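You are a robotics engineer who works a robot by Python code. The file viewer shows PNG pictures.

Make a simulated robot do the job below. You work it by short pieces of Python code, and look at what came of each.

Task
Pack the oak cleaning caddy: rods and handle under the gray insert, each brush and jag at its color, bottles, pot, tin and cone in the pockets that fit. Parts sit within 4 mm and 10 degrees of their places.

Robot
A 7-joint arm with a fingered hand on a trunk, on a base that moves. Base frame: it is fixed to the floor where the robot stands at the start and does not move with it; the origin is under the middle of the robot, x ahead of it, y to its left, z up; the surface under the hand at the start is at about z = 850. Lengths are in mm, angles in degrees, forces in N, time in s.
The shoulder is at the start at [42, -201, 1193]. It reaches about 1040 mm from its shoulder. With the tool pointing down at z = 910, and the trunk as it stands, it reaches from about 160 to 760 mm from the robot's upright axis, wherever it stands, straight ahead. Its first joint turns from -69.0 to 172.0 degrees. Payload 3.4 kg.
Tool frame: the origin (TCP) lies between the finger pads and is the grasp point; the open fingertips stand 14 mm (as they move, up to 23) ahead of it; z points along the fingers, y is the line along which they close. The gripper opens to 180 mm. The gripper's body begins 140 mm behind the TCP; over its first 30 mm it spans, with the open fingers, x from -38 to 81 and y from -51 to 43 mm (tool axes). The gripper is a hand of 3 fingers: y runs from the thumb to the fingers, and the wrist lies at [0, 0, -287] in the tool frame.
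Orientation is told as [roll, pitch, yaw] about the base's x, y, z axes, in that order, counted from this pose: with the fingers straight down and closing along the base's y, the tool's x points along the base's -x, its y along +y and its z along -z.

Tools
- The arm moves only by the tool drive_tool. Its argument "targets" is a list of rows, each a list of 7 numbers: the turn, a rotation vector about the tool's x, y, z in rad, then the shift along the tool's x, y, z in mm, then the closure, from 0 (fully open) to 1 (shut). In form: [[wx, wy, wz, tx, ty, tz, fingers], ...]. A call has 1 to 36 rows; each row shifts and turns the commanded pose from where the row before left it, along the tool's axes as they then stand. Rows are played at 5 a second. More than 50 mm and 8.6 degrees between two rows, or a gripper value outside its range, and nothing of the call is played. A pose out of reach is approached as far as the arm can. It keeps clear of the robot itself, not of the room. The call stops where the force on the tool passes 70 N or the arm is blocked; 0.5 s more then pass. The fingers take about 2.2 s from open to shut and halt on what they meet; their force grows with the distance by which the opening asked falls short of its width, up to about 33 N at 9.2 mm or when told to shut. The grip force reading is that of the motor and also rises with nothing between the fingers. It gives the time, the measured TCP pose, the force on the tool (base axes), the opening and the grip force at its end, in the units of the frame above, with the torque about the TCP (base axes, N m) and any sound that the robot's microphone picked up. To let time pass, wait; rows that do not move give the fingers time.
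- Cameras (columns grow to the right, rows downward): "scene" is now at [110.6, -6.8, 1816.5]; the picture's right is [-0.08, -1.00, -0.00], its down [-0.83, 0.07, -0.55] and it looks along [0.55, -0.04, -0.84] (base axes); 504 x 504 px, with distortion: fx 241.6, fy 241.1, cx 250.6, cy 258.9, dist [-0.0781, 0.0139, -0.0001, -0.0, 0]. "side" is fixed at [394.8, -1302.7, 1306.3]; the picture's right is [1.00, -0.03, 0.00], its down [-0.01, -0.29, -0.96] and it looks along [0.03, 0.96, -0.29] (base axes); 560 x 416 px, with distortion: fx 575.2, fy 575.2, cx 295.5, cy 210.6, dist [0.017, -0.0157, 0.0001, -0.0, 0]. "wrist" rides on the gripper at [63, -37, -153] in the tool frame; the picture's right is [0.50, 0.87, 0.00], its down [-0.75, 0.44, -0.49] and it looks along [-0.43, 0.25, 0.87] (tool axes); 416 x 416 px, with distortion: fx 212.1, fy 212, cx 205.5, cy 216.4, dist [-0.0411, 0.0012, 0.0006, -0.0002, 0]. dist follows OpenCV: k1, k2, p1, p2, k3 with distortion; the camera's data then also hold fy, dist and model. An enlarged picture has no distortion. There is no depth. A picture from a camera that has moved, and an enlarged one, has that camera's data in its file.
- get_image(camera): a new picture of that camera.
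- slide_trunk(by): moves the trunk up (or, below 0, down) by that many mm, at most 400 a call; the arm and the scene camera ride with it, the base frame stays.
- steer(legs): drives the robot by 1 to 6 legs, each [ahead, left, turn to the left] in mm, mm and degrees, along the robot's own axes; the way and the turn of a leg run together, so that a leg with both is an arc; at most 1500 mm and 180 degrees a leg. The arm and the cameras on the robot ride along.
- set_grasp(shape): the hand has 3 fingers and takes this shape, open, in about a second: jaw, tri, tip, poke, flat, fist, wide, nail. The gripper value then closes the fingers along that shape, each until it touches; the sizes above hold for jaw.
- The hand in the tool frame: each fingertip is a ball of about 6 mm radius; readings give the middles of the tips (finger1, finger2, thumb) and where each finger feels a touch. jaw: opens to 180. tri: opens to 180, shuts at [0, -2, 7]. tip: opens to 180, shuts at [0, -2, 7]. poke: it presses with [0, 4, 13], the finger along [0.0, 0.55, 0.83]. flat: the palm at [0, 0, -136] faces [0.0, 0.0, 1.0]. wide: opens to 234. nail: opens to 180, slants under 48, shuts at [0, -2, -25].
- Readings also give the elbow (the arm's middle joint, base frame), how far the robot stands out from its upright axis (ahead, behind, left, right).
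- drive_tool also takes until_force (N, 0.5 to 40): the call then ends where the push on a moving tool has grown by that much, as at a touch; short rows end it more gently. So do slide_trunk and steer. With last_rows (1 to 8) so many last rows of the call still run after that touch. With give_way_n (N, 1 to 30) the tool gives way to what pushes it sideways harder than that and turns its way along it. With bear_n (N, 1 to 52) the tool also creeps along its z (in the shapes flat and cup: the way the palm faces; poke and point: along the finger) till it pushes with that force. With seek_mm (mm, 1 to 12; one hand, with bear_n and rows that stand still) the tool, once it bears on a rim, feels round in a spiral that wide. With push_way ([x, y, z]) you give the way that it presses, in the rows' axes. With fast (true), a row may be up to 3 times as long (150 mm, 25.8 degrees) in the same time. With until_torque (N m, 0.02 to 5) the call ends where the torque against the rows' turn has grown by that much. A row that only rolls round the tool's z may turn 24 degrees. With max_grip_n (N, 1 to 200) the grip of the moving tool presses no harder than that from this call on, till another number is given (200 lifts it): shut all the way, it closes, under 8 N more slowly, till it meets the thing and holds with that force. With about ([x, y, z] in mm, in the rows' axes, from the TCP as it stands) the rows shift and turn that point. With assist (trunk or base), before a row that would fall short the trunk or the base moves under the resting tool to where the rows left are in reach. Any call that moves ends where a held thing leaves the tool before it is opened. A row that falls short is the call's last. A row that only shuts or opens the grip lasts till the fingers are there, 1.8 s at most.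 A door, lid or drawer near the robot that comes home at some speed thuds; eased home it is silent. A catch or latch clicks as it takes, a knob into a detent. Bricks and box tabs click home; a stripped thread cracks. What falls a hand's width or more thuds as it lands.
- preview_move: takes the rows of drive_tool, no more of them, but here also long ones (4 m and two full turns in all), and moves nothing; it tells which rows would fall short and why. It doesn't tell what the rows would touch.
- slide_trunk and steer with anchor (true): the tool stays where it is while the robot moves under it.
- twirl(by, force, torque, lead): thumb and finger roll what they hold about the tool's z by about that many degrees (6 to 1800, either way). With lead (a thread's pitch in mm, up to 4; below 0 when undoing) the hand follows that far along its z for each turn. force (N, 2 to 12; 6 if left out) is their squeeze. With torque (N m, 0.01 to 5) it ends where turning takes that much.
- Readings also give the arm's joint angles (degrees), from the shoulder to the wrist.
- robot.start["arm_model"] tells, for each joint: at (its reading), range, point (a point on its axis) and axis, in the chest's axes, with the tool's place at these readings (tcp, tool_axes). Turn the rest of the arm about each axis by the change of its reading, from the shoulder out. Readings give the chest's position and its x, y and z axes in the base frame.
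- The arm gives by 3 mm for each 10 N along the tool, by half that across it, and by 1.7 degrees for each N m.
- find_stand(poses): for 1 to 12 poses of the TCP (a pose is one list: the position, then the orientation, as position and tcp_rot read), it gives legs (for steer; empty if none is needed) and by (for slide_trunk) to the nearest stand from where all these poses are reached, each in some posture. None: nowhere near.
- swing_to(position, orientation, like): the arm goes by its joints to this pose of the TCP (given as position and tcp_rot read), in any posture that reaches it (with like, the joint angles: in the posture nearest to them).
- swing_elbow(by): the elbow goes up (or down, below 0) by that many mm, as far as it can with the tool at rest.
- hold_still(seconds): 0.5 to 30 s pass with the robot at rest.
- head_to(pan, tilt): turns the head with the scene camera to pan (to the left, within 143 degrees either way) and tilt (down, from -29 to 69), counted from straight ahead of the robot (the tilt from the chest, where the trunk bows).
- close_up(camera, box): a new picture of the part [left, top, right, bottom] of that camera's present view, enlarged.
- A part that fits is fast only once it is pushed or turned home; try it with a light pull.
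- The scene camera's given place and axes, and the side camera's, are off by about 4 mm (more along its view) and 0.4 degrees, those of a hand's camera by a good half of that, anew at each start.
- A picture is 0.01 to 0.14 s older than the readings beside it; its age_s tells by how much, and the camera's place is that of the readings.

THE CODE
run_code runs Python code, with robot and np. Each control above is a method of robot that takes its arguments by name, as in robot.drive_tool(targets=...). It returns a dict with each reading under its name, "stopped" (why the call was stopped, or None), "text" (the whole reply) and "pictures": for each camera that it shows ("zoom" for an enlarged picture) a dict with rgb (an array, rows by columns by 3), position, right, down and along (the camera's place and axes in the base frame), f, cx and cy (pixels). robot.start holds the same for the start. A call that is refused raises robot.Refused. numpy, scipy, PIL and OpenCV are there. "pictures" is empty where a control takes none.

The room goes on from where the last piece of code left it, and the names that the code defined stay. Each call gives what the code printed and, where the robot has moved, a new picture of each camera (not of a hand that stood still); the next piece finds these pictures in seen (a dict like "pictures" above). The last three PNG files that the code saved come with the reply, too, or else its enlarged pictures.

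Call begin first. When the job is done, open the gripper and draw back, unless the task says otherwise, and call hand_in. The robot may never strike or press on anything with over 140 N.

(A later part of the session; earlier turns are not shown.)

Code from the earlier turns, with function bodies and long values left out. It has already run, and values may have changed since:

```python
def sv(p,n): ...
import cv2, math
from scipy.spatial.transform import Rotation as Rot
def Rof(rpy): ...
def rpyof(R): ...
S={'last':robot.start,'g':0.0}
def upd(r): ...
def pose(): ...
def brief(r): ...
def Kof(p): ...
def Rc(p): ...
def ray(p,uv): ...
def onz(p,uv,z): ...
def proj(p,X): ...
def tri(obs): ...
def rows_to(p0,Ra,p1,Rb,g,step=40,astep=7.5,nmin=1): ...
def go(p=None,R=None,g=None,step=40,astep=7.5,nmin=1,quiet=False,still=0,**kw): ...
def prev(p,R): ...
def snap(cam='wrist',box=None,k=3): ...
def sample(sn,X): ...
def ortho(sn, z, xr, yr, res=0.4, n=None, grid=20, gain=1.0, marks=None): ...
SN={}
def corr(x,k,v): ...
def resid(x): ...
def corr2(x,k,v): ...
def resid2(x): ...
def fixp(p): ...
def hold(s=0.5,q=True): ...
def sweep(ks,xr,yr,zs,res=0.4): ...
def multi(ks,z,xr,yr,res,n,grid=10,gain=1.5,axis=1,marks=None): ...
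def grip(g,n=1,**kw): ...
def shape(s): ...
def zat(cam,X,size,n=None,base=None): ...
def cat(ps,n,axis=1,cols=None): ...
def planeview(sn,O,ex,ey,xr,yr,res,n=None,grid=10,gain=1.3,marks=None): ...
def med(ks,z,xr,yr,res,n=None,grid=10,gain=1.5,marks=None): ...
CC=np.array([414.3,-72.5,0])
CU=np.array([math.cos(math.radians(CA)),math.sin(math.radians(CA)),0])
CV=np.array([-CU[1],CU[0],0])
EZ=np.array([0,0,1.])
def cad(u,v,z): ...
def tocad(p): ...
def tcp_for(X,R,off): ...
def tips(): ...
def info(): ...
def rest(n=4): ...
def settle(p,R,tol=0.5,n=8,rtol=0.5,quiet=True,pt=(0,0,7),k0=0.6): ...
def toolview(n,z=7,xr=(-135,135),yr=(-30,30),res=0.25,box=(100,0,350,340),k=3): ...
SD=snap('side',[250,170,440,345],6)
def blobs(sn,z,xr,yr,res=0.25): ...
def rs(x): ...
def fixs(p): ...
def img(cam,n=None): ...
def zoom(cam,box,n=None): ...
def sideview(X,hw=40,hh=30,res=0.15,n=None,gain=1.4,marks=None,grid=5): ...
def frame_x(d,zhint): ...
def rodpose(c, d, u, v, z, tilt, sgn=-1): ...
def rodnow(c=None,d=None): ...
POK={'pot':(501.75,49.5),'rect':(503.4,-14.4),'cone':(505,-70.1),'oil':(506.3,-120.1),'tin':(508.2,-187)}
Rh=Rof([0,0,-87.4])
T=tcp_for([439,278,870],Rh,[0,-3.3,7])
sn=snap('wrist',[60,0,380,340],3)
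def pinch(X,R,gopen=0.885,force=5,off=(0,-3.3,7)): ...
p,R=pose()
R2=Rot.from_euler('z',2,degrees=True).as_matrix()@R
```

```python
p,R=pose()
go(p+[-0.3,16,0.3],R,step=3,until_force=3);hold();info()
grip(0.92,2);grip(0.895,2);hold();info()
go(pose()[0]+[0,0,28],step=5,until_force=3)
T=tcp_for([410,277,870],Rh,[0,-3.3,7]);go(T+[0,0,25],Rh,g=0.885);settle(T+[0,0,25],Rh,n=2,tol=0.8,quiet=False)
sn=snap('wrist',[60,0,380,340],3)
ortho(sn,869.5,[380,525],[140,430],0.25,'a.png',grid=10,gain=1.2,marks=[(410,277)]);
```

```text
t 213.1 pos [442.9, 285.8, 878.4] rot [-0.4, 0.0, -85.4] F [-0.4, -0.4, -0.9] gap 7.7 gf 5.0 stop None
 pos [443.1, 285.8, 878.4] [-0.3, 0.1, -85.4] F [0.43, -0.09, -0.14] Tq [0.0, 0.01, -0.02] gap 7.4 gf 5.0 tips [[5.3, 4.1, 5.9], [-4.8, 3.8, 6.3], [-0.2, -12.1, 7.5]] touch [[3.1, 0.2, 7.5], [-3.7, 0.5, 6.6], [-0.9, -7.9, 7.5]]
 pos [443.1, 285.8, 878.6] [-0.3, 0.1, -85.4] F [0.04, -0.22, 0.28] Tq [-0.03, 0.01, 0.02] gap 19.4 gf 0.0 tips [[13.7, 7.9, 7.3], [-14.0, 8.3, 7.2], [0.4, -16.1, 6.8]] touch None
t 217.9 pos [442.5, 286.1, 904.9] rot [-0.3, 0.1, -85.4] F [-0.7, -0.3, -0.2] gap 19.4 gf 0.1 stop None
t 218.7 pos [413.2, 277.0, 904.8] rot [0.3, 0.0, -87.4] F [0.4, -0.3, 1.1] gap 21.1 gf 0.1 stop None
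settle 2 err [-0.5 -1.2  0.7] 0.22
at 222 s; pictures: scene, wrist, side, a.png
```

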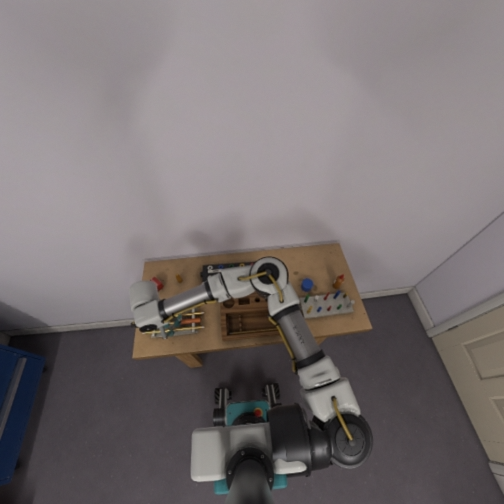

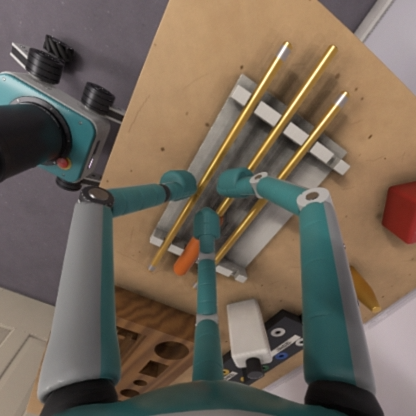

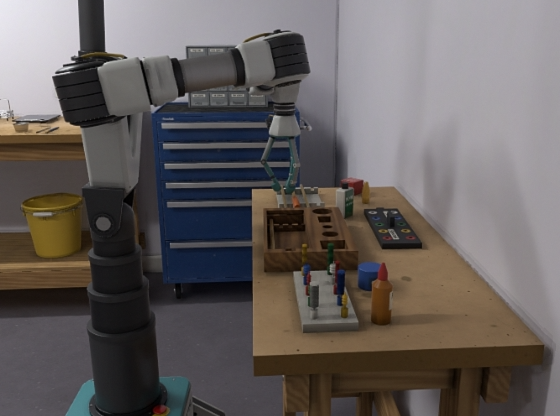

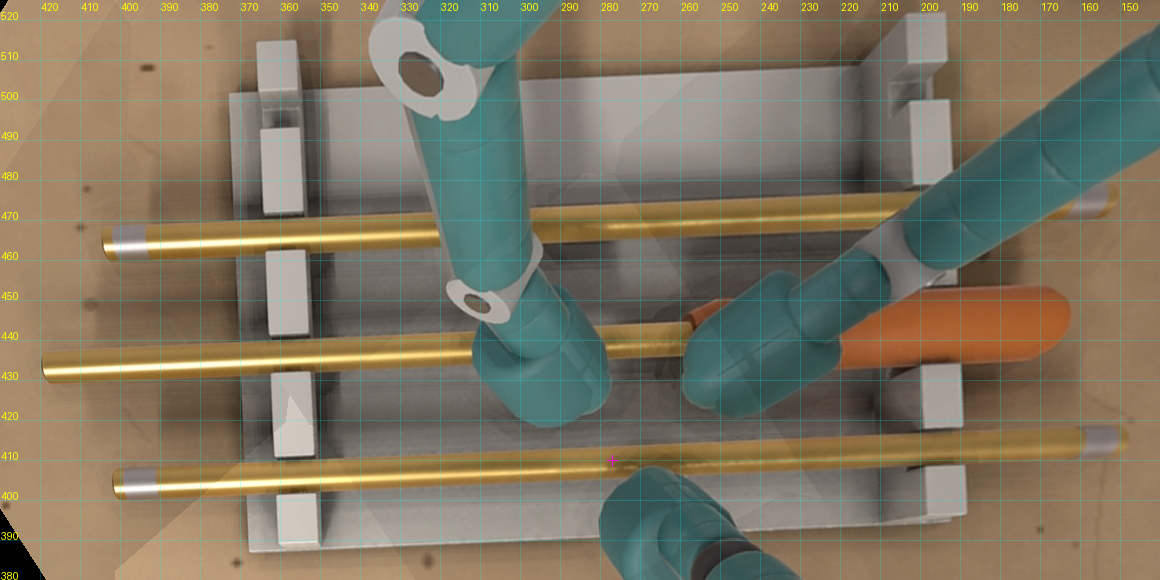

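```python
pinch([409.8,276.7,869.8],Rh)
go(pose()[0]+[0,0,15],step=4);hold(1);info()
sn=toolview('a.png',z=7.5)
p,R=pose()
e1=p+R@[125,-4,7.5];e2=p+R@[-125,-4,7.5];print(e1,e2)
cat([sideview(e1,marks=[e1]),sideview(e2,marks=[e2])],'b.png')
```

```text
t 223.3 pos [414.5, 274.9, 876.0] rot [0.2, -0.1, -87.4] F [0.0, 0.1, -0.6] gap 21.1 gf 0.1 stop None
settle 10 err [ 1.   0.2 -0.7] 0.32
 pos [412.1, 276.7, 877.1] [0.3, 0.0, -87.5] F [0.35, -0.14, -0.1] Tq [0.0, -0.02, -0.03] gap 8.9 gf 4.7 tips [[4.2, 3.7, 7.3], [-5.6, 3.8, 6.8], [-0.1, -11.9, 6.8]] touch [[1.9, 0.5, 7.1], None, [-0.4, -7.9, 7.0]]
t 237.5 pos [413.7, 277.4, 894.0] rot [0.3, 0.0, -87.5] F [0.4, -0.3, -1.9] gap 8.9 gf 4.7 stop None
 pos [413.5, 277.5, 893.8] [0.3, 0.0, -87.5] F [-0.02, 0.1, -1.0] Tq [-0.02, -0.01, -0.02] gap 8.5 gf 4.8 tips [[4.2, 3.7, 7.3], [-5.6, 3.8, 6.8], [-0.1, -11.9, 6.8]] touch [[2.3, 1.7, 6.8], None, [0.6, -7.6, 6.4]]
[404.1 402.2 886.3] [415.  152.4 886.3]
at 239 s; pictures: scene, wrist, side, a.png, b.png
```

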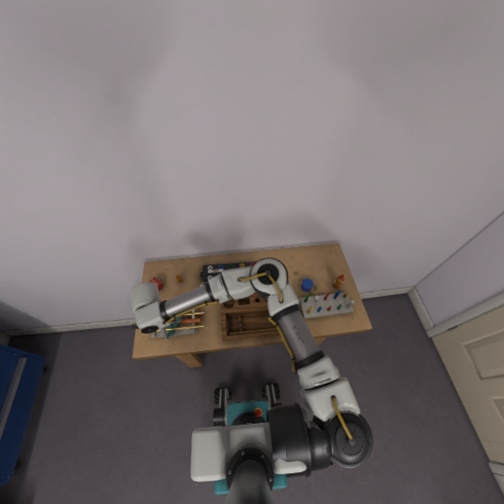

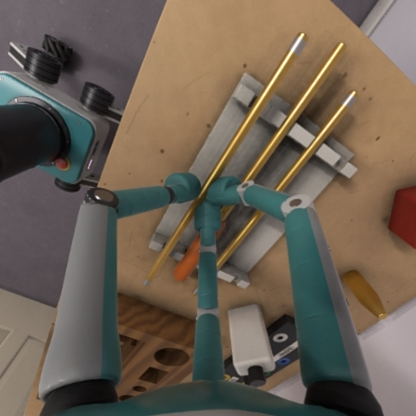

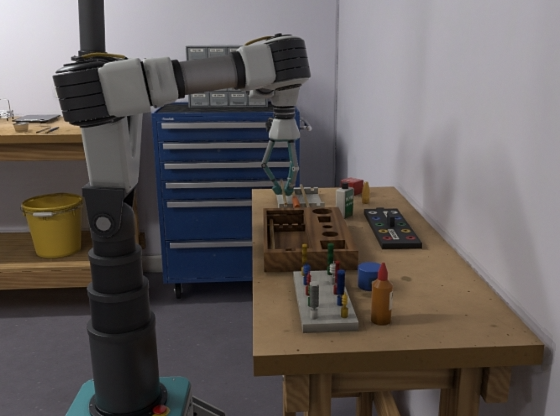

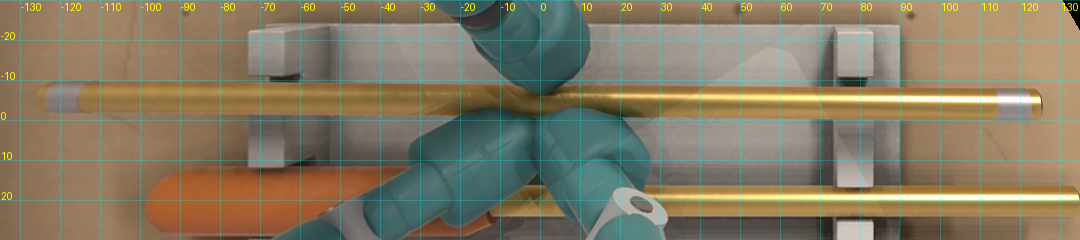

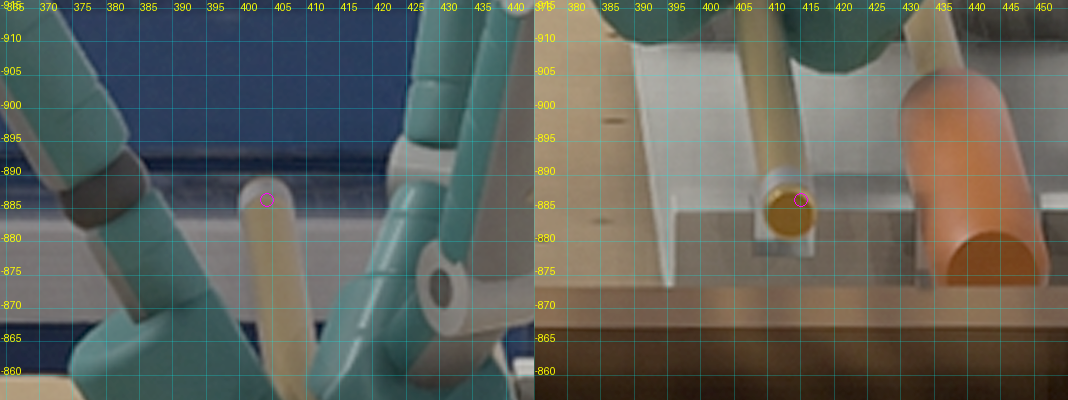

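```python
from scipy.ndimage import map_coordinates
PK={k:tocad([v[0],v[1],894])[:2] for k,v in POK.items()};print(PK)
def rect_pts(c,hu,hv,step=2):
    o=[]
    for s in (-1,1):
        for v in np.arange(-hv+2,hv-1,step): o.append([c[0]+s*hu,c[1]+v,s,0])
        for u in np.arange(-hu+2,hu-1,step): o.append([c[0]+u,c[1]+s*hv,0,s])
    return o
def circ_pts(c,r,step=2):
    return [[c[0]+r*np.cos(a),c[1]+r*np.sin(a),np.cos(a),np.sin(a)] for a in np.arange(0,2*np.pi,step/r)]
MOD=np.array(rect_pts([0,0],45.5,135.5,3)+circ_pts(PK['pot'],24.75)+circ_pts(PK['cone'],11.75)+circ_pts(PK['oil'],17.75)+rect_pts(PK['rect'],15.75,23.75)+rect_pts(PK['tin'],26.75,26.75))
def teal(o):
    o=o.astype(np.float32);return (o.sum(2)==0)|((o[...,1]>o[...,0]+8)&(o[...,2]>o[...,0]+8)&(abs(o[...,1]-o[...,2])<20))
def reg(sn,mod=None,z=894,rng=4,ang=False,show=None):
    mod=MOD if mod is None else mod
    res=0.25;u0,v0=mod[:,0].min()-12,mod[:,1].min()-12
    us=np.arange(u0,mod[:,0].max()+12,res);vs=np.arange(v0,mod[:,1].max()+12,res)
    X=CC+us[:,None,None]*CU+vs[None,:,None]*CV+z*EZ
    o=sample(sn,X);bad=cv2.dilate(teal(o).astype(np.uint8),np.ones((15,15)))>0
    g=cv2.GaussianBlur(np.log(o.astype(np.float32).mean(2)+10),(0,0),1.3)
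    gu,gv=np.gradient(g);gu[bad]=0;gv[bad]=0
    def sc(x):
        a=x[2]/100 if len(x)>2 else 0
        U=mod[:,0]+x[0]-a*mod[:,1];V=mod[:,1]+x[1]+a*mod[:,0]
        c=[(U-u0)/res,(V-v0)/res]
        d=map_coordinates(gu,c,order=1)*mod[:,2]+map_coordinates(gv,c,order=1)*mod[:,3]
        return np.sqrt(np.abs(d)+1e-3).mean()
    G=np.arange(-rng,rng+.01,0.25);best=max((sc([a,b]),a,b) for a in G for b in G)
    from scipy.optimize import minimize
    x0=list(best[1:])+([0] if ang else [])
    r=minimize(lambda x:-sc(x),x0,method='Nelder-Mead',options={'xatol':0.01,'initial_simplex':np.array([x0]+[list(np.array(x0)+0.3*e) for e in np.eye(len(x0))])})
    x=r.x.copy()
    if ang: x[2]=np.degrees(x[2]/100)
    return np.round(x,2)
with np.printoptions(precision=2):
    for k in ['a','c','d','e','f','h','t1']: print(k,reg(SN[k],ang=True))
    print('side',reg(SD,ang=True),reg(snap('side',[255,195,370,280],6),ang=True))
rc=[0,-4.8,8.5];rd=[250,1.6,-1.6]
p,R=pose()
go([p[0],p[1],925],step=8,quiet=True)
T,R=rodpose(rc,rd,-11,0,915,0,sgn=1);go(T,R,step=15)
T,R=rodpose(rc,rd,-11,0,890,15,sgn=1);go(T+[0,0,10],R,step=10,astep=3);go(T,R,step=3,until_force=2);settle(T,R,n=3,quiet=False);info();rodnow()
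sn=snap('wrist',[0,0,416,416],3);print(reg(sn))
planeview(sn,cad(0,0,890),-CV,-CU,[-140,140],[-55,55],0.25,'a.png',gain=1.6);
e1=cad(-11,-125,890);e2=cad(-11,125,890)
cat([sideview(e1,marks=[e1]),sideview(e2,marks=[e2])],'b.png')
```

```text
{'pot': array([ 90.7, 119.6]), 'rect': array([90.6, 55.7]), 'cone': array([90.7, -0. ]), 'oil': array([ 90.7, -50.1]), 'tin': array([  90.8, -117. ])}
a [-0.48  0.33  0.02]
c [1.15 0.39 0.08]
d [-0.23  0.3  -0.09]
e [ 0.19  0.26 -0.01]
f [-0.75  0.11 -0.11]
h [ 0.23 -0.48 -0.01]
t1 [-1.91  0.16  0.09]
side [-0.18 -0.84 -0.04] [-0.2  -0.76 -0.03]
t 245.2 pos [407.7, -73.1, 922.6] rot [-0.2, -0.6, -87.9] F [-0.3, -0.6, -0.4] gap 8.5 gf 4.8 stop None
t 246.9 pos [409.4, -73.5, 908.6] rot [-15.2, -0.1, -88.2] F [-0.5, -0.4, -0.2] gap 8.4 gf 4.6 stop None
t 248.1 pos [409.8, -71.4, 895.9] rot [-14.8, -0.1, -88.2] F [-0.4, 0.3, -1.2] gap 8.4 gf 5.1 stop None
settle 3 err [1.9 0.8 0.4] 0.32
 pos [408.2, -73.4, 896.6] [-14.8, -0.1, -88.2] F [0.46, -0.28, -0.84] Tq [0.02, 0.02, -0.01] gap 8.4 gf 5.3 tips [[4.2, 3.7, 7.3], [-5.6, 3.8, 6.8], [-0.2, -11.7, 6.9]] touch [[2.0, 0.6, 6.7], None, [0.6, -7.6, 6.6]]
rod [array([ -13.4, -125.8,  889.3]), array([-12.9,  -0.8, 889.6]), array([-12.5, 124.2, 890. ])]
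[-1.1 -0.2]
at 252 s; pictures: scene, wrist, side, a.png, b.png
```

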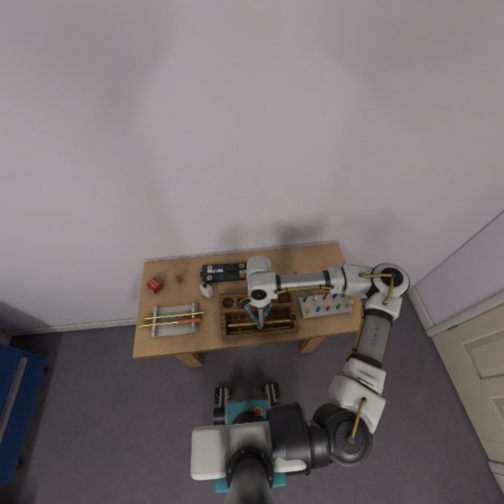

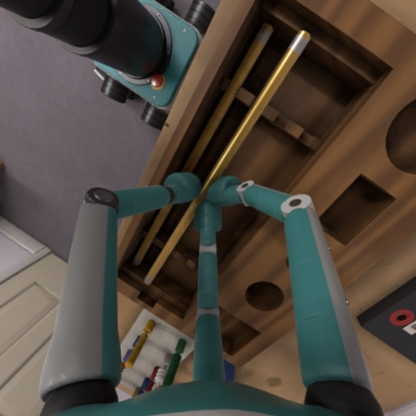

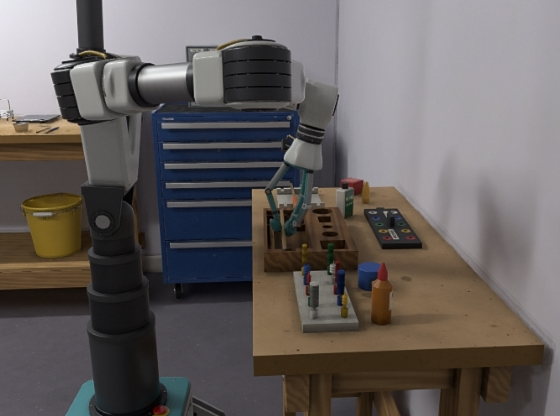

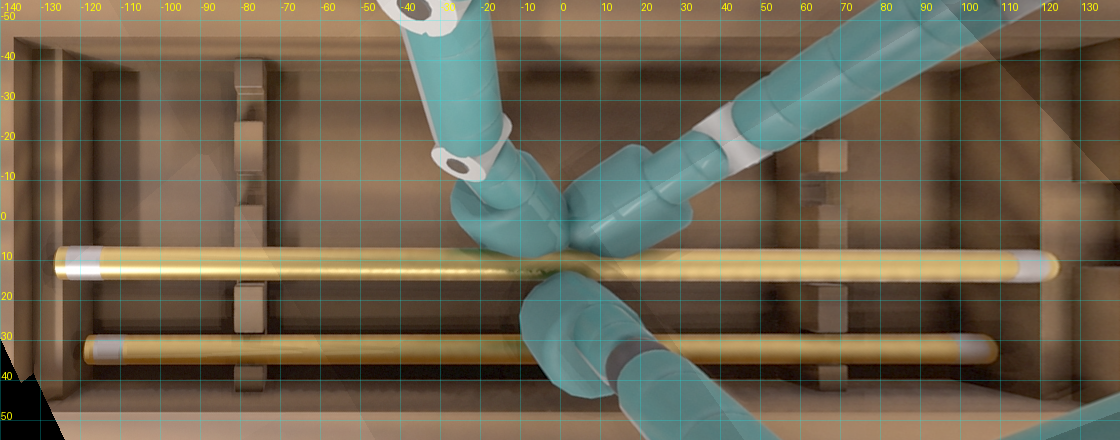

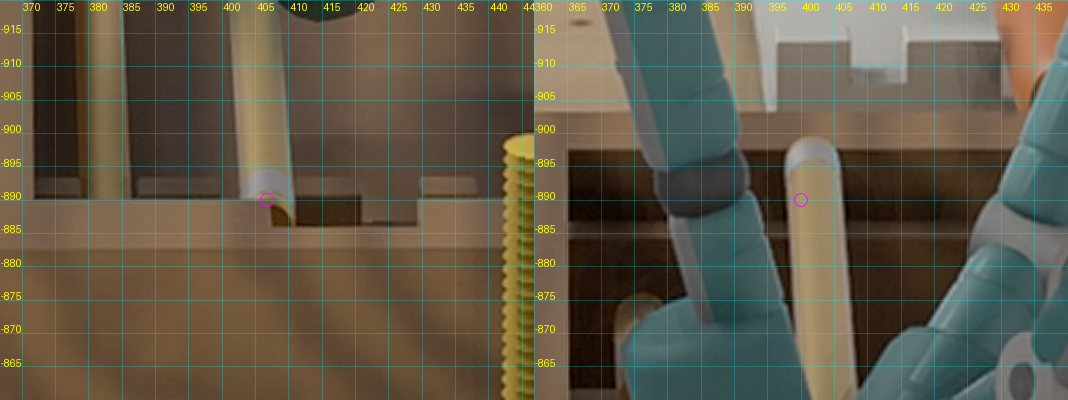

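```python
CAMOFF=None
def campose(p):
    return np.array(p['position']),Rc(p)
p0,R0_=pose();print(R0_.T@(sn['base']['position']-p0));hold();info();p,R=pose();print(R.T@(sn['base']['position']-p))
go(p-CU*1.0+CV*0.5-EZ*11,R,step=2,until_force=2.5);rest();info();rodnow()
sn=snap('wrist',[0,0,416,416],3);print(reg(sn))
planeview(sn,cad(0,0,877),-CV,-CU,[-140,140],[-20,55],0.25,'a.png',gain=1.6);
```

```text
[  63.8  -37.1 -157. ]
 pos [408.3, -73.4, 896.6] [-14.8, -0.1, -88.2] F [-0.04, 0.16, -1.01] Tq [-0.01, -0.04, -0.01] gap 8.4 gf 4.4 tips [[4.2, 3.7, 7.3], [-5.6, 3.8, 6.8], [-0.2, -11.7, 6.9]] touch [[2.4, 0.9, 6.9], None, [0.1, -8.6, 7.5]]
[  63.9  -37.2 -157. ]
t 253.8 pos [409.4, -73.8, 886.3] rot [-14.8, -0.1, -88.2] F [0.6, 0.4, -1.4] gap 8.4 gf 5.0 stop None
 pos [409.3, -73.8, 886.3] [-14.8, -0.1, -88.2] F [-0.15, 0.08, -1.03] Tq [-0.04, -0.01, 0.0] gap 8.4 gf 4.9 tips [[4.2, 3.7, 7.3], [-5.6, 3.8, 6.8], [-0.2, -11.7, 6.9]] touch [[2.4, 1.2, 7.1], None, [-0.2, -8.1, 7.3]]
rod [array([ -12.3, -126.2,  879. ]), array([-11.8,  -1.2, 879.3]), array([-11.4, 123.8, 879.7])]
[-1.3  0.4]
at 254 s; pictures: scene, wrist, side, a.png
```

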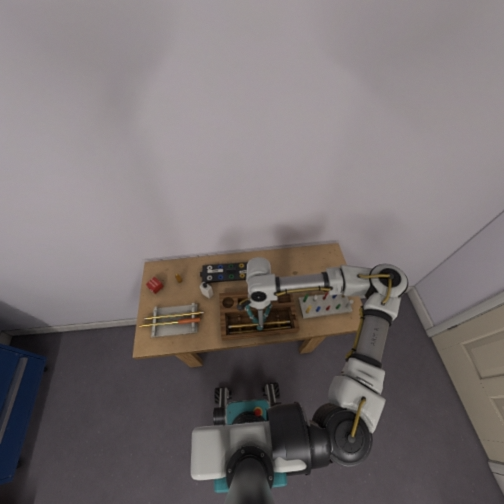

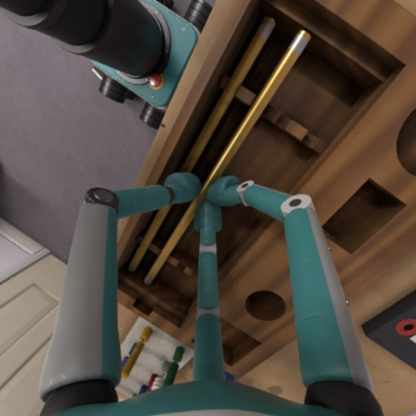

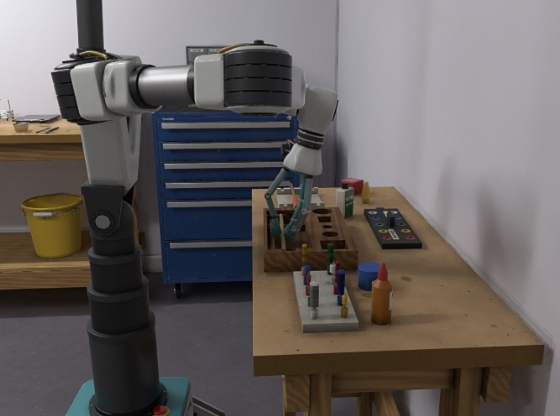

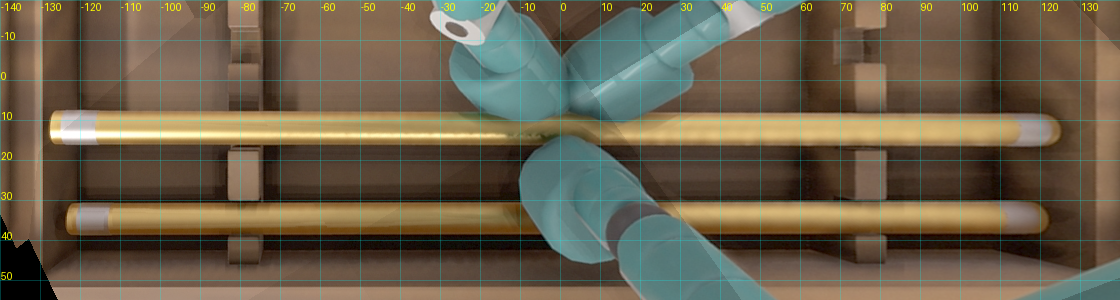

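```python
def rel(d=(0,0,0),rv=None,g=None,n=1,still=0,quiet=True,**kw):
    """shift by d (base axes) and turn by rv (base axes, deg) from the commanded pose"""
    p,R=pose();g=S['g'] if g is None else g;S['g']=g
    R2=R if rv is None else Rot.from_rotvec(np.radians(rv)).as_matrix()@R
    rows=rows_to(p,R,p+np.array(d,float),R2,g,step=49,astep=8,nmin=n)+[[0,0,0,0,0,0,g]]*still
    r=upd(robot.drive_tool(targets=rows,**kw))
    if r['stopped'] or not quiet: brief(r)
    return r
rel([0,0.5,-6.5],n=5,until_force=2.5);rest();info();rodnow()
grip(0.94,2);grip(0.915,2);hold();info()
rel([3,0,25],n=6,until_force=3)
go(cad(0,0,970),[0,0,-88.5],g=0.6);rest()
sn=snap('wrist',[60,0,350,340],3);print(reg(sn))
planeview(sn,cad(0,0,872),-CV,-CU,[-140,140],[-55,55],0.25,'a.png',gain=1.6);
sideview(cad(0,76,875),55,25,0.12,'b.png',gain=1.8);
```

```text
t 256.1 pos [409.2, -72.2, 880.6] rot [-14.8, -0.1, -88.2] F [-1.0, -0.7, -1.0] gap 8.6 gf 5.0 stop stopped in row 5: the force on the tool changed by as much as was asked; the commanded pose now lies on the row's line, as far along as the tool got
 pos [409.7, -72.2, 880.5] [-14.8, -0.1, -88.2] F [-2.2, 0.14, -0.11] Tq [0.01, 0.0, -0.03] gap 8.6 gf 4.8 tips [[2.8, 3.2, 7.9], [-5.6, 3.8, 6.8], [-0.7, -12.0, 6.9]] touch [[0.9, 0.7, 7.8], None, [0.3, -8.7, 7.3]]
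rod [array([ -11.8, -124.6,  873.2]), array([-11.4,   0.4, 873.5]), array([-11. , 125.4, 873.9])]
 pos [409.0, -72.1, 881.4] [-14.8, -0.1, -88.2] F [-0.69, 0.18, 0.56] Tq [0.0, 0.06, 0.0] gap 15.9 gf 0.1 tips [[12.3, 7.6, 7.0], [-11.0, 7.0, 7.6], [-0.4, -14.0, 7.4]] touch [None, None, [-0.6, -8.9, 9.0]]
t 263.0 pos [413.2, -73.1, 970.1] rot [0.1, -0.1, -88.3] F [-0.7, -0.7, 0.3] gap 69.9 gf 0.1 stop None
[1.2 0.6]
at 263 s; pictures: scene, wrist, side, a.png, b.png
```

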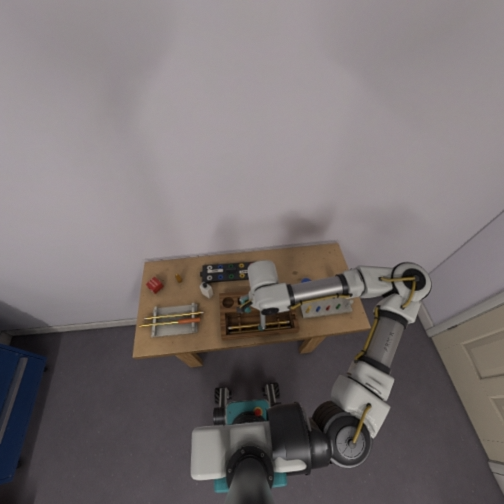

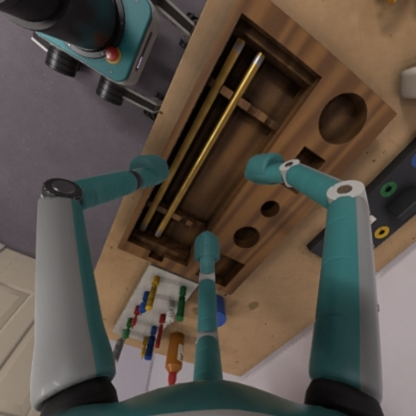

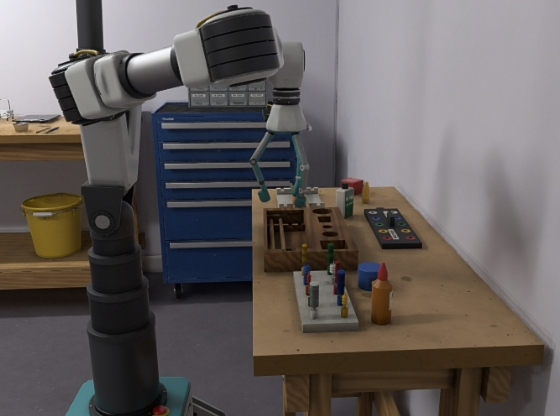

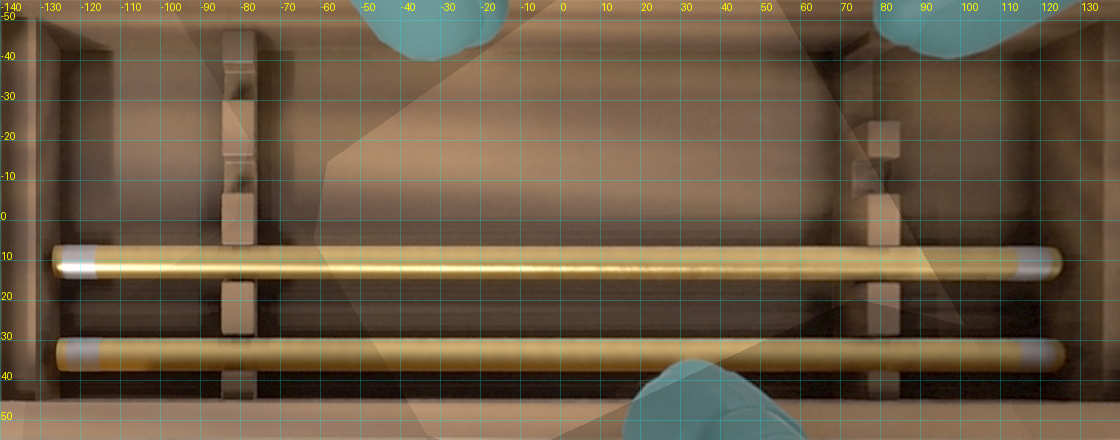

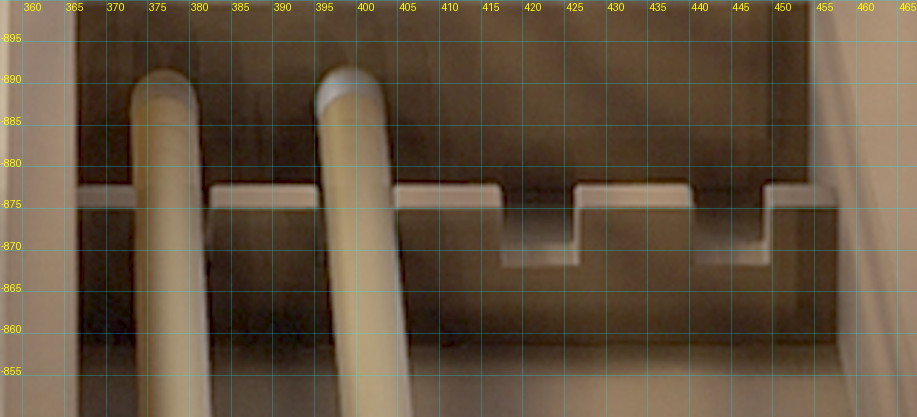

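```python
cum=np.zeros(3);LOG=[]
with np.printoptions(precision=2):
  for d in [[0,0,0],[1,0,0],[1,0,0],[1,0,0],[1,0,0],[-1,0,0],[-1,0,0],[-1,0,0],[-1,0,0],[0,1,0],[0,1,0],[0,1,0],[0,-1,0],[0,-1,0],[0,-1,0]]:
    rel(d);hold(1);cum+=d;p,R=pose()
    z=zoom('wrist',[120,20,360,260]);o=reg(z,ang=True)
    c=z['position'];ct=c-o[0]*CU-o[1]*CV
    Rct=Rc(z)@R
    LOG.append((cum.copy(),p,c,ct))
    print(cum,'tcp',p-LOG[0][1],S['last']['tcp_rot'],'cam',c-LOG[0][2],'true',(ct-LOG[0][3])[:2],o,'camrot',np.degrees(Rot.from_matrix(Rct@(Rct if len(LOG)==1 else Rct0).T).as_rotvec()))
    if len(LOG)==1: Rct0=Rct
```

```text
[0. 0. 0.] tcp [0. 0. 0.] [0.0, -0.1, -88.3] cam [0. 0. 0.] true [0. 0.] [ 1.25  0.76 -0.09] camrot [-0. -0.  0.]
[1. 0. 0.] tcp [ 1.1  0.7 -1.1] [0.0, -0.1, -88.3] cam [-0.49 -2.   -0.6 ] true [ 1.98 -0.26] [-1.27 -0.92 -0.03] camrot [-0.12  0.09  0.05]
[2. 0. 0.] tcp [ 2.  -0.8  0.1] [0.0, -0.1, -88.3] cam [ 1.2  -0.41  0.2 ] true [ 2.19 -0.4 ] [ 0.26  0.78 -0.01] camrot [-0.06 -0.03  0.09]
[3. 0. 0.] tcp [ 2.9 -0.5  1.3] [0.0, -0.1, -88.3] cam [ 2.   -1.71  1.2 ] true [ 3.33 -0.48] [-0.11 -0.43  0.01] camrot [-0.08 -0.02  0.1 ]
[4. 0. 0.] tcp [ 3.8 -0.2  0.6] [0.0, -0.1, -88.3] cam [ 3.4  -1.91  1.6 ] true [ 4.23 -0.65] [ 0.39 -0.47  0.04] camrot [-0.09 -0.04  0.16]
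[3. 0. 0.] tcp [ 3.5 -1.   1.5] [0.0, -0.1, -88.3] cam [ 1.61 -1.1   0.9 ] true [4.18 0.15] [-1.35 -0.42  0.04] camrot [-0.02  0.11  0.15]
[2. 0. 0.] tcp [ 2.2 -1.1  0.5] [0.0, -0.1, -88.3] cam [ 1.11 -1.31  1.1 ] true [ 3.11 -0.51] [-0.77  0.02  0.02] camrot [-0.12  0.03  0.14]
[1. 0. 0.] tcp [1.8 0.5 0.4] [0.0, -0.1, -88.3] cam [-0.29 -1.01 -0.2 ] true [ 2.6 -0.1] [-1.67 -0.07  0.18] camrot [-0.07  0.    0.21]
[0. 0. 0.] tcp [ 0.9 -0.1  0.5] [0.0, -0.1, -88.3] cam [-0.5  -1.61  0.9 ] true [ 1.05 -0.29] [-0.33 -0.51  0.06] camrot [-0.06 -0.04  0.15]
[0. 1. 0.] tcp [ 0.2 -0.5  0.6] [0.0, -0.1, -88.3] cam [-0.9 -0.6  0. ] true [0.61 0.21] [-0.28 -0.01  0.03] camrot [-0.01  0.04  0.1 ]
[0. 2. 0.] tcp [-0.7  0.8  1. ] [0.0, -0.1, -88.3] cam [-0.79 -0.6   0.5 ] true [0.78 0.94] [-0.37 -0.74  0.01] camrot [-0.07  0.03  0.1 ]
[0. 3. 0.] tcp [1.1 2.1 0.1] [0.0, -0.1, -88.3] cam [-0.79  2.1  -0.19] true [1.58 2.13] [-1.12  0.79  0.06] camrot [-0.1   0.11  0.11]
[0. 2. 0.] tcp [1.1 2.1 0.1] [0.0, -0.1, -88.3] cam [-0.79  2.1  -0.19] true [1.61 2.07] [-1.15  0.85  0.04] camrot [-0.1   0.11  0.11]
[0. 1. 0.] tcp [-0.4  0.4  0.9] [0.0, -0.1, -88.3] cam [-0.8 -1.4  1.2] true [0.66 0.14] [-0.25 -0.74  0.  ] camrot [-0.01  0.03  0.14]
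[0. 0. 0.] tcp [0.4 0.2 0.4] [0.0, -0.1, -88.3] cam [-0.3 -2.9  1.1] true [ 0.72 -1.09] [ 0.19 -1.02 -0.05] camrot [-0.05  0.02  0.1 ]
at 285 s; pictures: scene, wrist, side, 728_zoom.png, 731_zoom.png, 734_zoom.png
```

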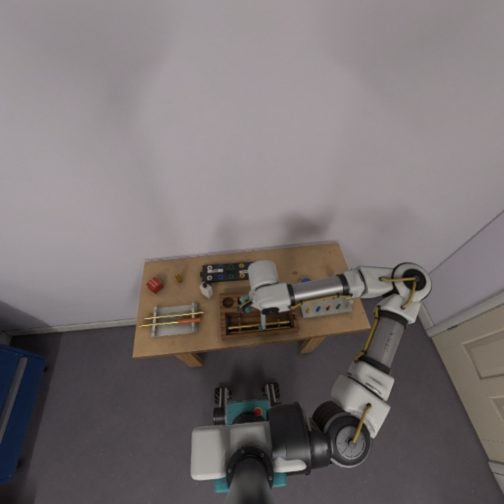

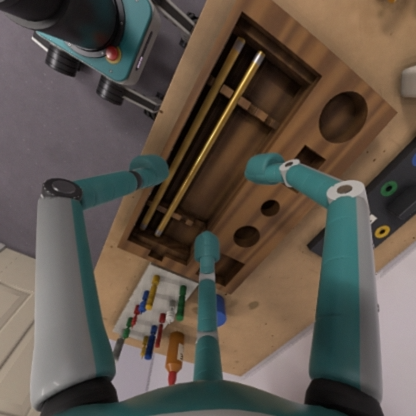

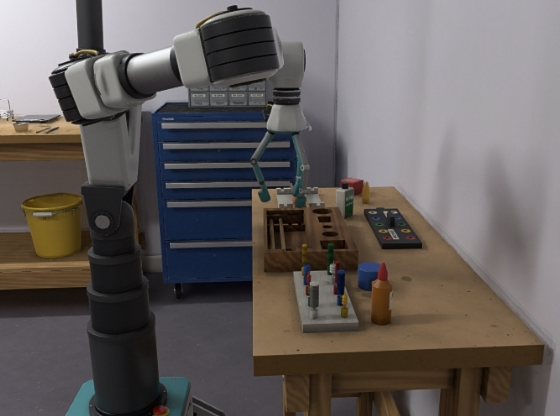

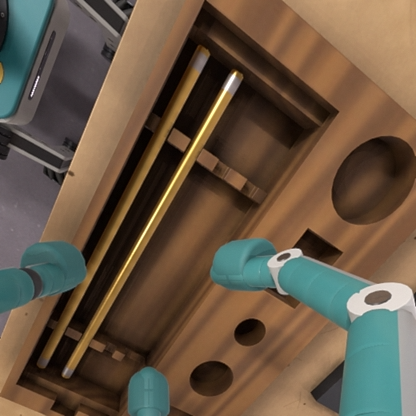

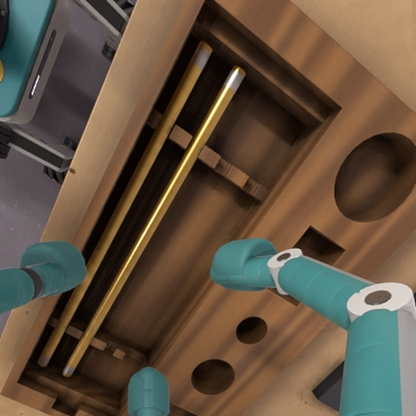

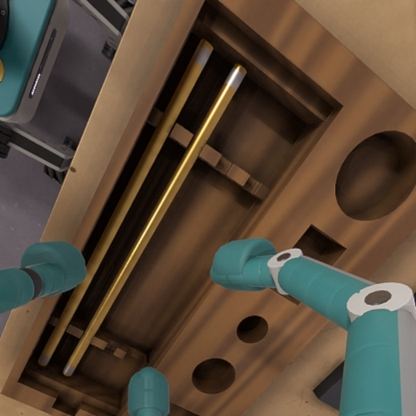

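```python
# camera in the tool frame
aa=np.radians(-30);_al=np.array([-0.4909*np.cos(aa),-0.4909*np.sin(aa),0.8712]);_al/=np.linalg.norm(_al)
_r=np.array([0.5,0.8660,0]);RCT0=np.array([_r,np.cross(_al,_r),_al])
_p={'position':np.array([63.2,-36.6,-153.]),'right':RCT0[0],'down':RCT0[1],'along':RCT0[2]};fixp(_p)
CT=_p['position'];RCT=Rc(_p);print(CT,np.mean([Rof([0,-0.1,-88.3]).T@(l[2]-l[1]) for l in LOG],0))
def toolpic(p):
    q=dict(p);q['position']=CT.copy();q['right'],q['down'],q['along']=RCT;return q
def toolsnap(sn): return {'base':toolpic(sn['base']),'tiles':[toolpic(t) for t in sn['tiles']]} if 'tiles' in sn else toolpic(sn)
def pose_from_cam(p):
    R=Rc(p).T@RCT;U,_,V=np.linalg.svd(R);R=U@V
    return np.array(p['position'])-R@CT,R
def edgefit(sn,z,P0,P1,nrm,rng=2.5,sign=0,O=None,A=None,B=None):
    """offsets along nrm of the strongest edge near the segment P0-P1 (caddy coords)"""
    P0=np.array(P0,float);P1=np.array(P1,float);nrm=np.array(nrm,float)
    O=CC if O is None else O;A=CU if A is None else A;B=CV if B is None else B
    t=np.linspace(0,1,max(8,int(np.linalg.norm(P1-P0)/0.5)));s=np.arange(-rng,rng+.01,0.1)
    Q=P0+t[:,None,None]*(P1-P0)+s[None,:,None]*nrm
    o=sample(sn,O+Q[...,:1]*A+Q[...,1:]*B+z*EZ)
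    ok=~cv2.dilate(teal(o).astype(np.uint8),np.ones((9,9))).any(1)
    if ok.sum()<8: return np.nan,0
    g=o[ok].astype(float).mean(2).mean(0);d=np.gradient(cv2.GaussianBlur(g[None],(0,0),1.5)[0])
    d=np.abs(d) if sign==0 else d*sign
    i=d[2:-2].argmax()+2;w=np.clip(d-0.5*d[i],0,None)*(np.abs(s-s[i])<0.8)
    return float((w*s).sum()/max(w.sum(),1e-9)),float(d[i])
with np.printoptions(precision=2):
  for k in ['a','c','d','e','f','h','t1']:
    o=reg(SN[k],ang=True);row=[]
    for P0,P1,n in [((45.5,-120),(45.5,-20),(1,0)),((45.5,20),(45.5,120),(1,0)),((-45.5,-120),(-45.5,-20),(-1,0)),((-45.5,20),(-45.5,120),(-1,0)),((-40,135.5),(40,135.5),(0,1)),((-40,-135.5),(-15,-135.5),(0,-1)),((15,-135.5),(40,-135.5),(0,-1))]:
        e,q=edgefit(SN[k],894,np.array(P0)+o[:2],np.array(P1)+o[:2],n);row.append(e if q>0.6 else np.nan)
    print(k,o,np.array(row))
```

```text
[  63.1  -38.2 -156. ] [  64.1  -38.1 -156.1]
a [-0.48  0.33  0.02] [0.57 0.38 0.31 0.45 0.08 0.37 0.26]
c [1.15 0.39 0.08] [ 0.24  0.01 -0.18  0.05  0.21  0.49  0.38]
d [-0.23  0.3  -0.09] [ 0.11  0.42  0.68  0.28 -0.19  0.01 -0.05]
e [ 0.19  0.26 -0.01] [0.25 0.26 0.86 0.73 0.2  0.44 0.44]
f [-0.75  0.11 -0.11] [ 0.21  0.45  0.57  0.3  -0.05  0.03  0.06]
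h [ 0.23 -0.48 -0.01] [0.24 0.26 0.82 0.65 0.14 0.53 0.52]
t1 [-1.91  0.16  0.09] [0.61  nan 0.25 0.65 0.34 0.69  nan]
at 285 s; pictures: none, as the robot has not moved
```

```python
E={'p':np.array(S['last']['position'],float),'R':Rof(S['last']['tcp_rot']),'var':1.0,'zt':None,'zc':None}
def pose(): return E['p'].copy(),E['R'].copy()
def resync(r):
    E['p']=np.array(r['position'],float);E['R']=Rof(r['tcp_rot']);E['var']=1.5
def play(rows,**kw):
    r=upd(robot.drive_tool(targets=rows,**kw))
    if r['stopped'] or any(k in kw for k in('bear_n','give_way_n','about','assist')): resync(r)
    else:
        p,R=pose();D=0;A=0
        for w in rows:
            p=p+R@np.array(w[3:6]);R=R@Rot.from_rotvec(w[:3]).as_matrix();D+=np.linalg.norm(w[3:6]);A+=np.degrees(np.linalg.norm(w[:3]))
        E['p'],E['R']=p,R
        if D+A>0: E['var']+=min(0.2+0.012*D+0.04*A,3)**2
        if np.linalg.norm(p-np.array(r['position']))>6:
            print('!! off the command by',np.array(r['position'])-p,r['text'].splitlines()[-1]);resync(r)
    return r
def fuse(z,s):
    k=E['var']/(E['var']+s*s);E['p']=E['p']+k*(np.array(z)-E['p']);E['var']*=(1-k)
def rest(t=0.7):
    r=hold(t)
    if r['position']!=E['zt']: fuse(r['position'],0.6);E['zt']=r['position']
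    c=img('wrist');p,R=pose_from_cam(c);E['R']=R
    if E['zc'] is None or np.abs(p-E['zc']).max()>0.2: fuse(p,0.75);E['zc']=p
    return pose()
def go(p=None,R=None,g=None,step=40,astep=7.5,nmin=1,quiet=True,still=0,**kw):
    p0,Ra=pose()
    if p is None:p=p0
    if R is None:R=Ra
    R=np.array(R,float)
    if R.shape==(3,):R=Rof(R)
    if g is None:g=S['g']
    S['g']=g
    rows=rows_to(p0,Ra,p,R,g,step,astep,nmin)+[[0,0,0,0,0,0,g]]*still
    while rows:
        r=play(rows[:36],**kw); rows=rows[36:]
        if r['stopped']: break
    if not quiet or r['stopped']: brief(r)
    return r
def rel(d=(0,0,0),rv=None,g=None,n=1,**kw):
    p,R=pose();R2=R if rv is None else Rot.from_rotvec(np.radians(rv)).as_matrix()@R
    return go(p+np.array(d,float),R2,g,nmin=n,**kw)
def settle(p,R,tol=0.5,n=3,rtol=0.25,quiet=True):
    R=np.array(R,float)
    if R.shape==(3,):R=Rof(R)
    p=np.array(p,float)
    for i in range(n+1):
        p0,Ra=rest();e=p-p0;a=np.degrees(np.linalg.norm(Rot.from_matrix(Ra.T@R).as_rotvec()))
        if (np.all(np.abs(e)<tol) and a<rtol) or i==n: break
        go(p,R)
    if not quiet: print('settle',i,'err',e,round(a,2))
    return pose()
def setcam(sn):
    """give a wrist picture the filtered pose"""
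    p,R=pose()
    for q in ([sn['base']]+sn['tiles'] if 'tiles' in sn else [sn]): q['position']=p+R@CT
    return sn
def wsnap(box=(60,0,380,340),k=3): return setcam(snap('wrist',list(box),k))
def toolview(n,z=7,xr=(-135,135),yr=(-30,30),res=0.25,box=(100,0,350,340),k=3):
    sn=wsnap(box,k)
    planeview(toolsnap(sn),[0,0,z],[1,0,0],[0,1,0],xr,yr,res,n,grid=10,gain=1.2)
    return sn
rest()
go([420,150,970],Rh,g=0.8);T=tcp_for([441.5,238,870],Rh,[0,-4.5,7]);go(T+[0,0,32],Rh);settle(T+[0,0,32],Rh,quiet=False);info()
sn=wsnap()
ortho(sn,869.5,[380,525],[140,430],0.25,'a.png',grid=10,gain=1.2,marks=[(441.5,238)]);
sideview(np.array([443,167,875]),40,25,0.12,'b.png');
```

```text
settle 1 err [-0.2  0.1 -0.2] 0.24
 pos [446.1, 238.1, 909.3] [-0.1, 0.0, -87.3] F [0.03, 0.24, -0.21] Tq [0.0, 0.0, 0.05] gap 35.7 gf 0.1 tips [[20.4, 11.6, 6.7], [-20.4, 11.6, 7.6], [-0.2, -23.6, 7.4]] touch None
at 291 s; pictures: scene, wrist, side, a.png, b.png
```

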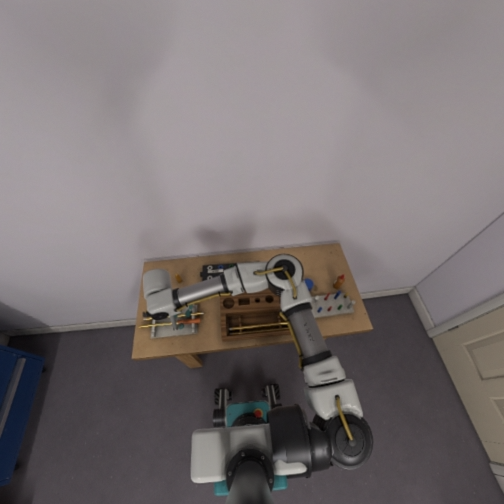

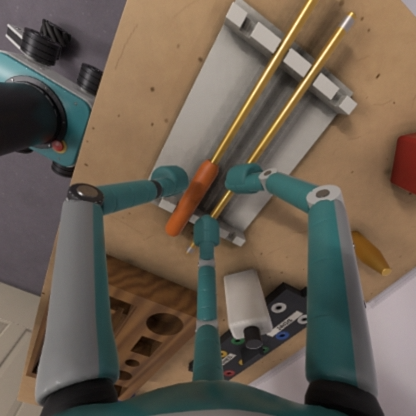

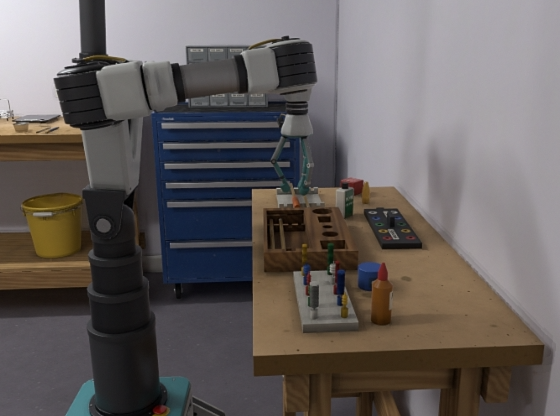

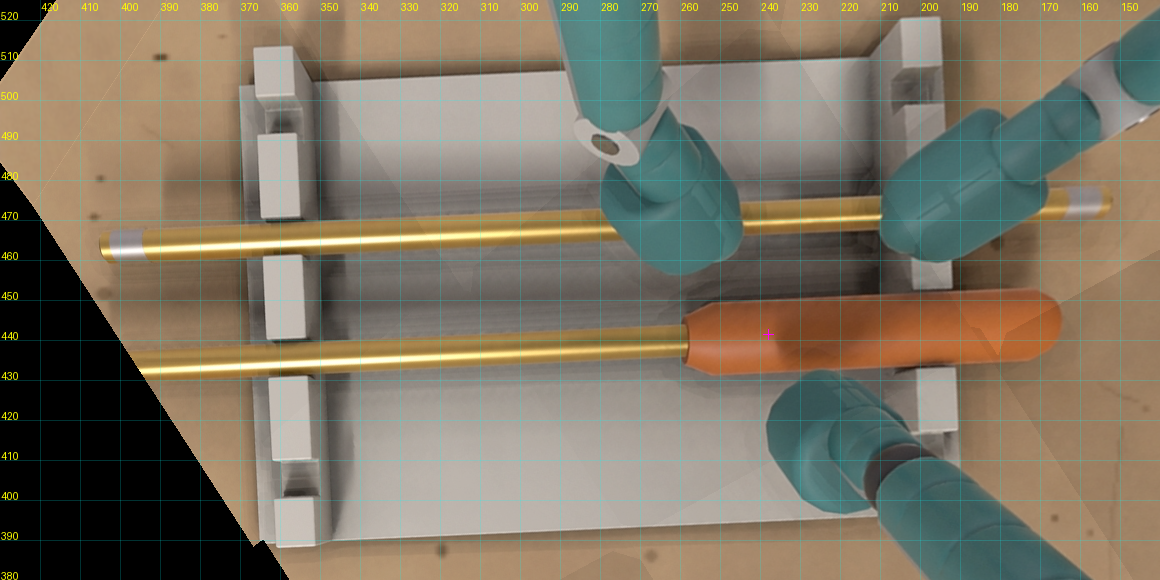

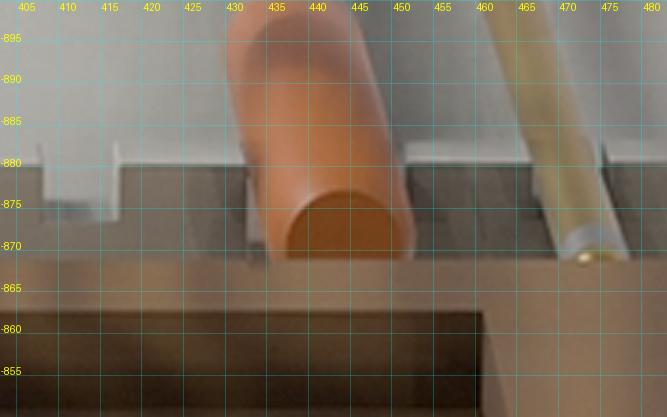

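```python
def pinch(X,R,force=5,off=(0,-3.3,7)):
    T=tcp_for(X,R,off)
    r=go(T,R,step=4,until_force=3.5)
    settle(T,R,tol=np.array([0.6,0.8,0.4]),quiet=False,n=3)
    grip(1.0,3,max_grip_n=force);grip(1.0,2);hold();info()
pinch([441,238,869.8],Rh,force=7,off=(0,-4.8,7))
rel([0,0,8],n=4);rest(1);info()
sn=toolview('a.png',z=7.5,xr=(-90,190),box=(100,0,416,340))
p,R=pose()
e1=p+R@[180,-4.5,7.5];e2=p+R@[-70,-4.5,7.5];print(e1,e2)
cat([sideview(e1,marks=[e1]),sideview(e2,marks=[e2])],'b.png')
```

```text
settle 2 err [-0.2 -0.2  0. ] 0.13
 pos [446.4, 238.8, 875.8] [-0.1, 0.2, -87.2] F [-0.37, -0.28, -0.47] Tq [-0.01, -0.04, 0.01] gap 20.0 gf 6.9 tips [[9.3, 8.1, 5.5], [-8.9, 8.1, 6.0], [0.5, -17.3, 6.9]] touch [[8.8, 4.5, 6.1], [-8.9, 3.7, 5.7], [0.5, -13.5, 7.0]]
 pos [446.3, 237.8, 883.6] [-0.1, 0.2, -87.2] F [-0.24, 0.03, -0.95] Tq [-0.04, -0.01, -0.02] gap 20.4 gf 6.5 tips [[7.8, 8.7, 5.3], [-8.4, 9.6, 4.9], [0.5, -17.3, 6.9]] touch [[7.6, 4.1, 6.0], [-8.0, 4.1, 6.5], [0.4, -12.4, 7.0]]
[433.2 417.8 877.2] [445.2 168.1 876.8]
at 302 s; pictures: scene, wrist, side, a.png, b.png
```

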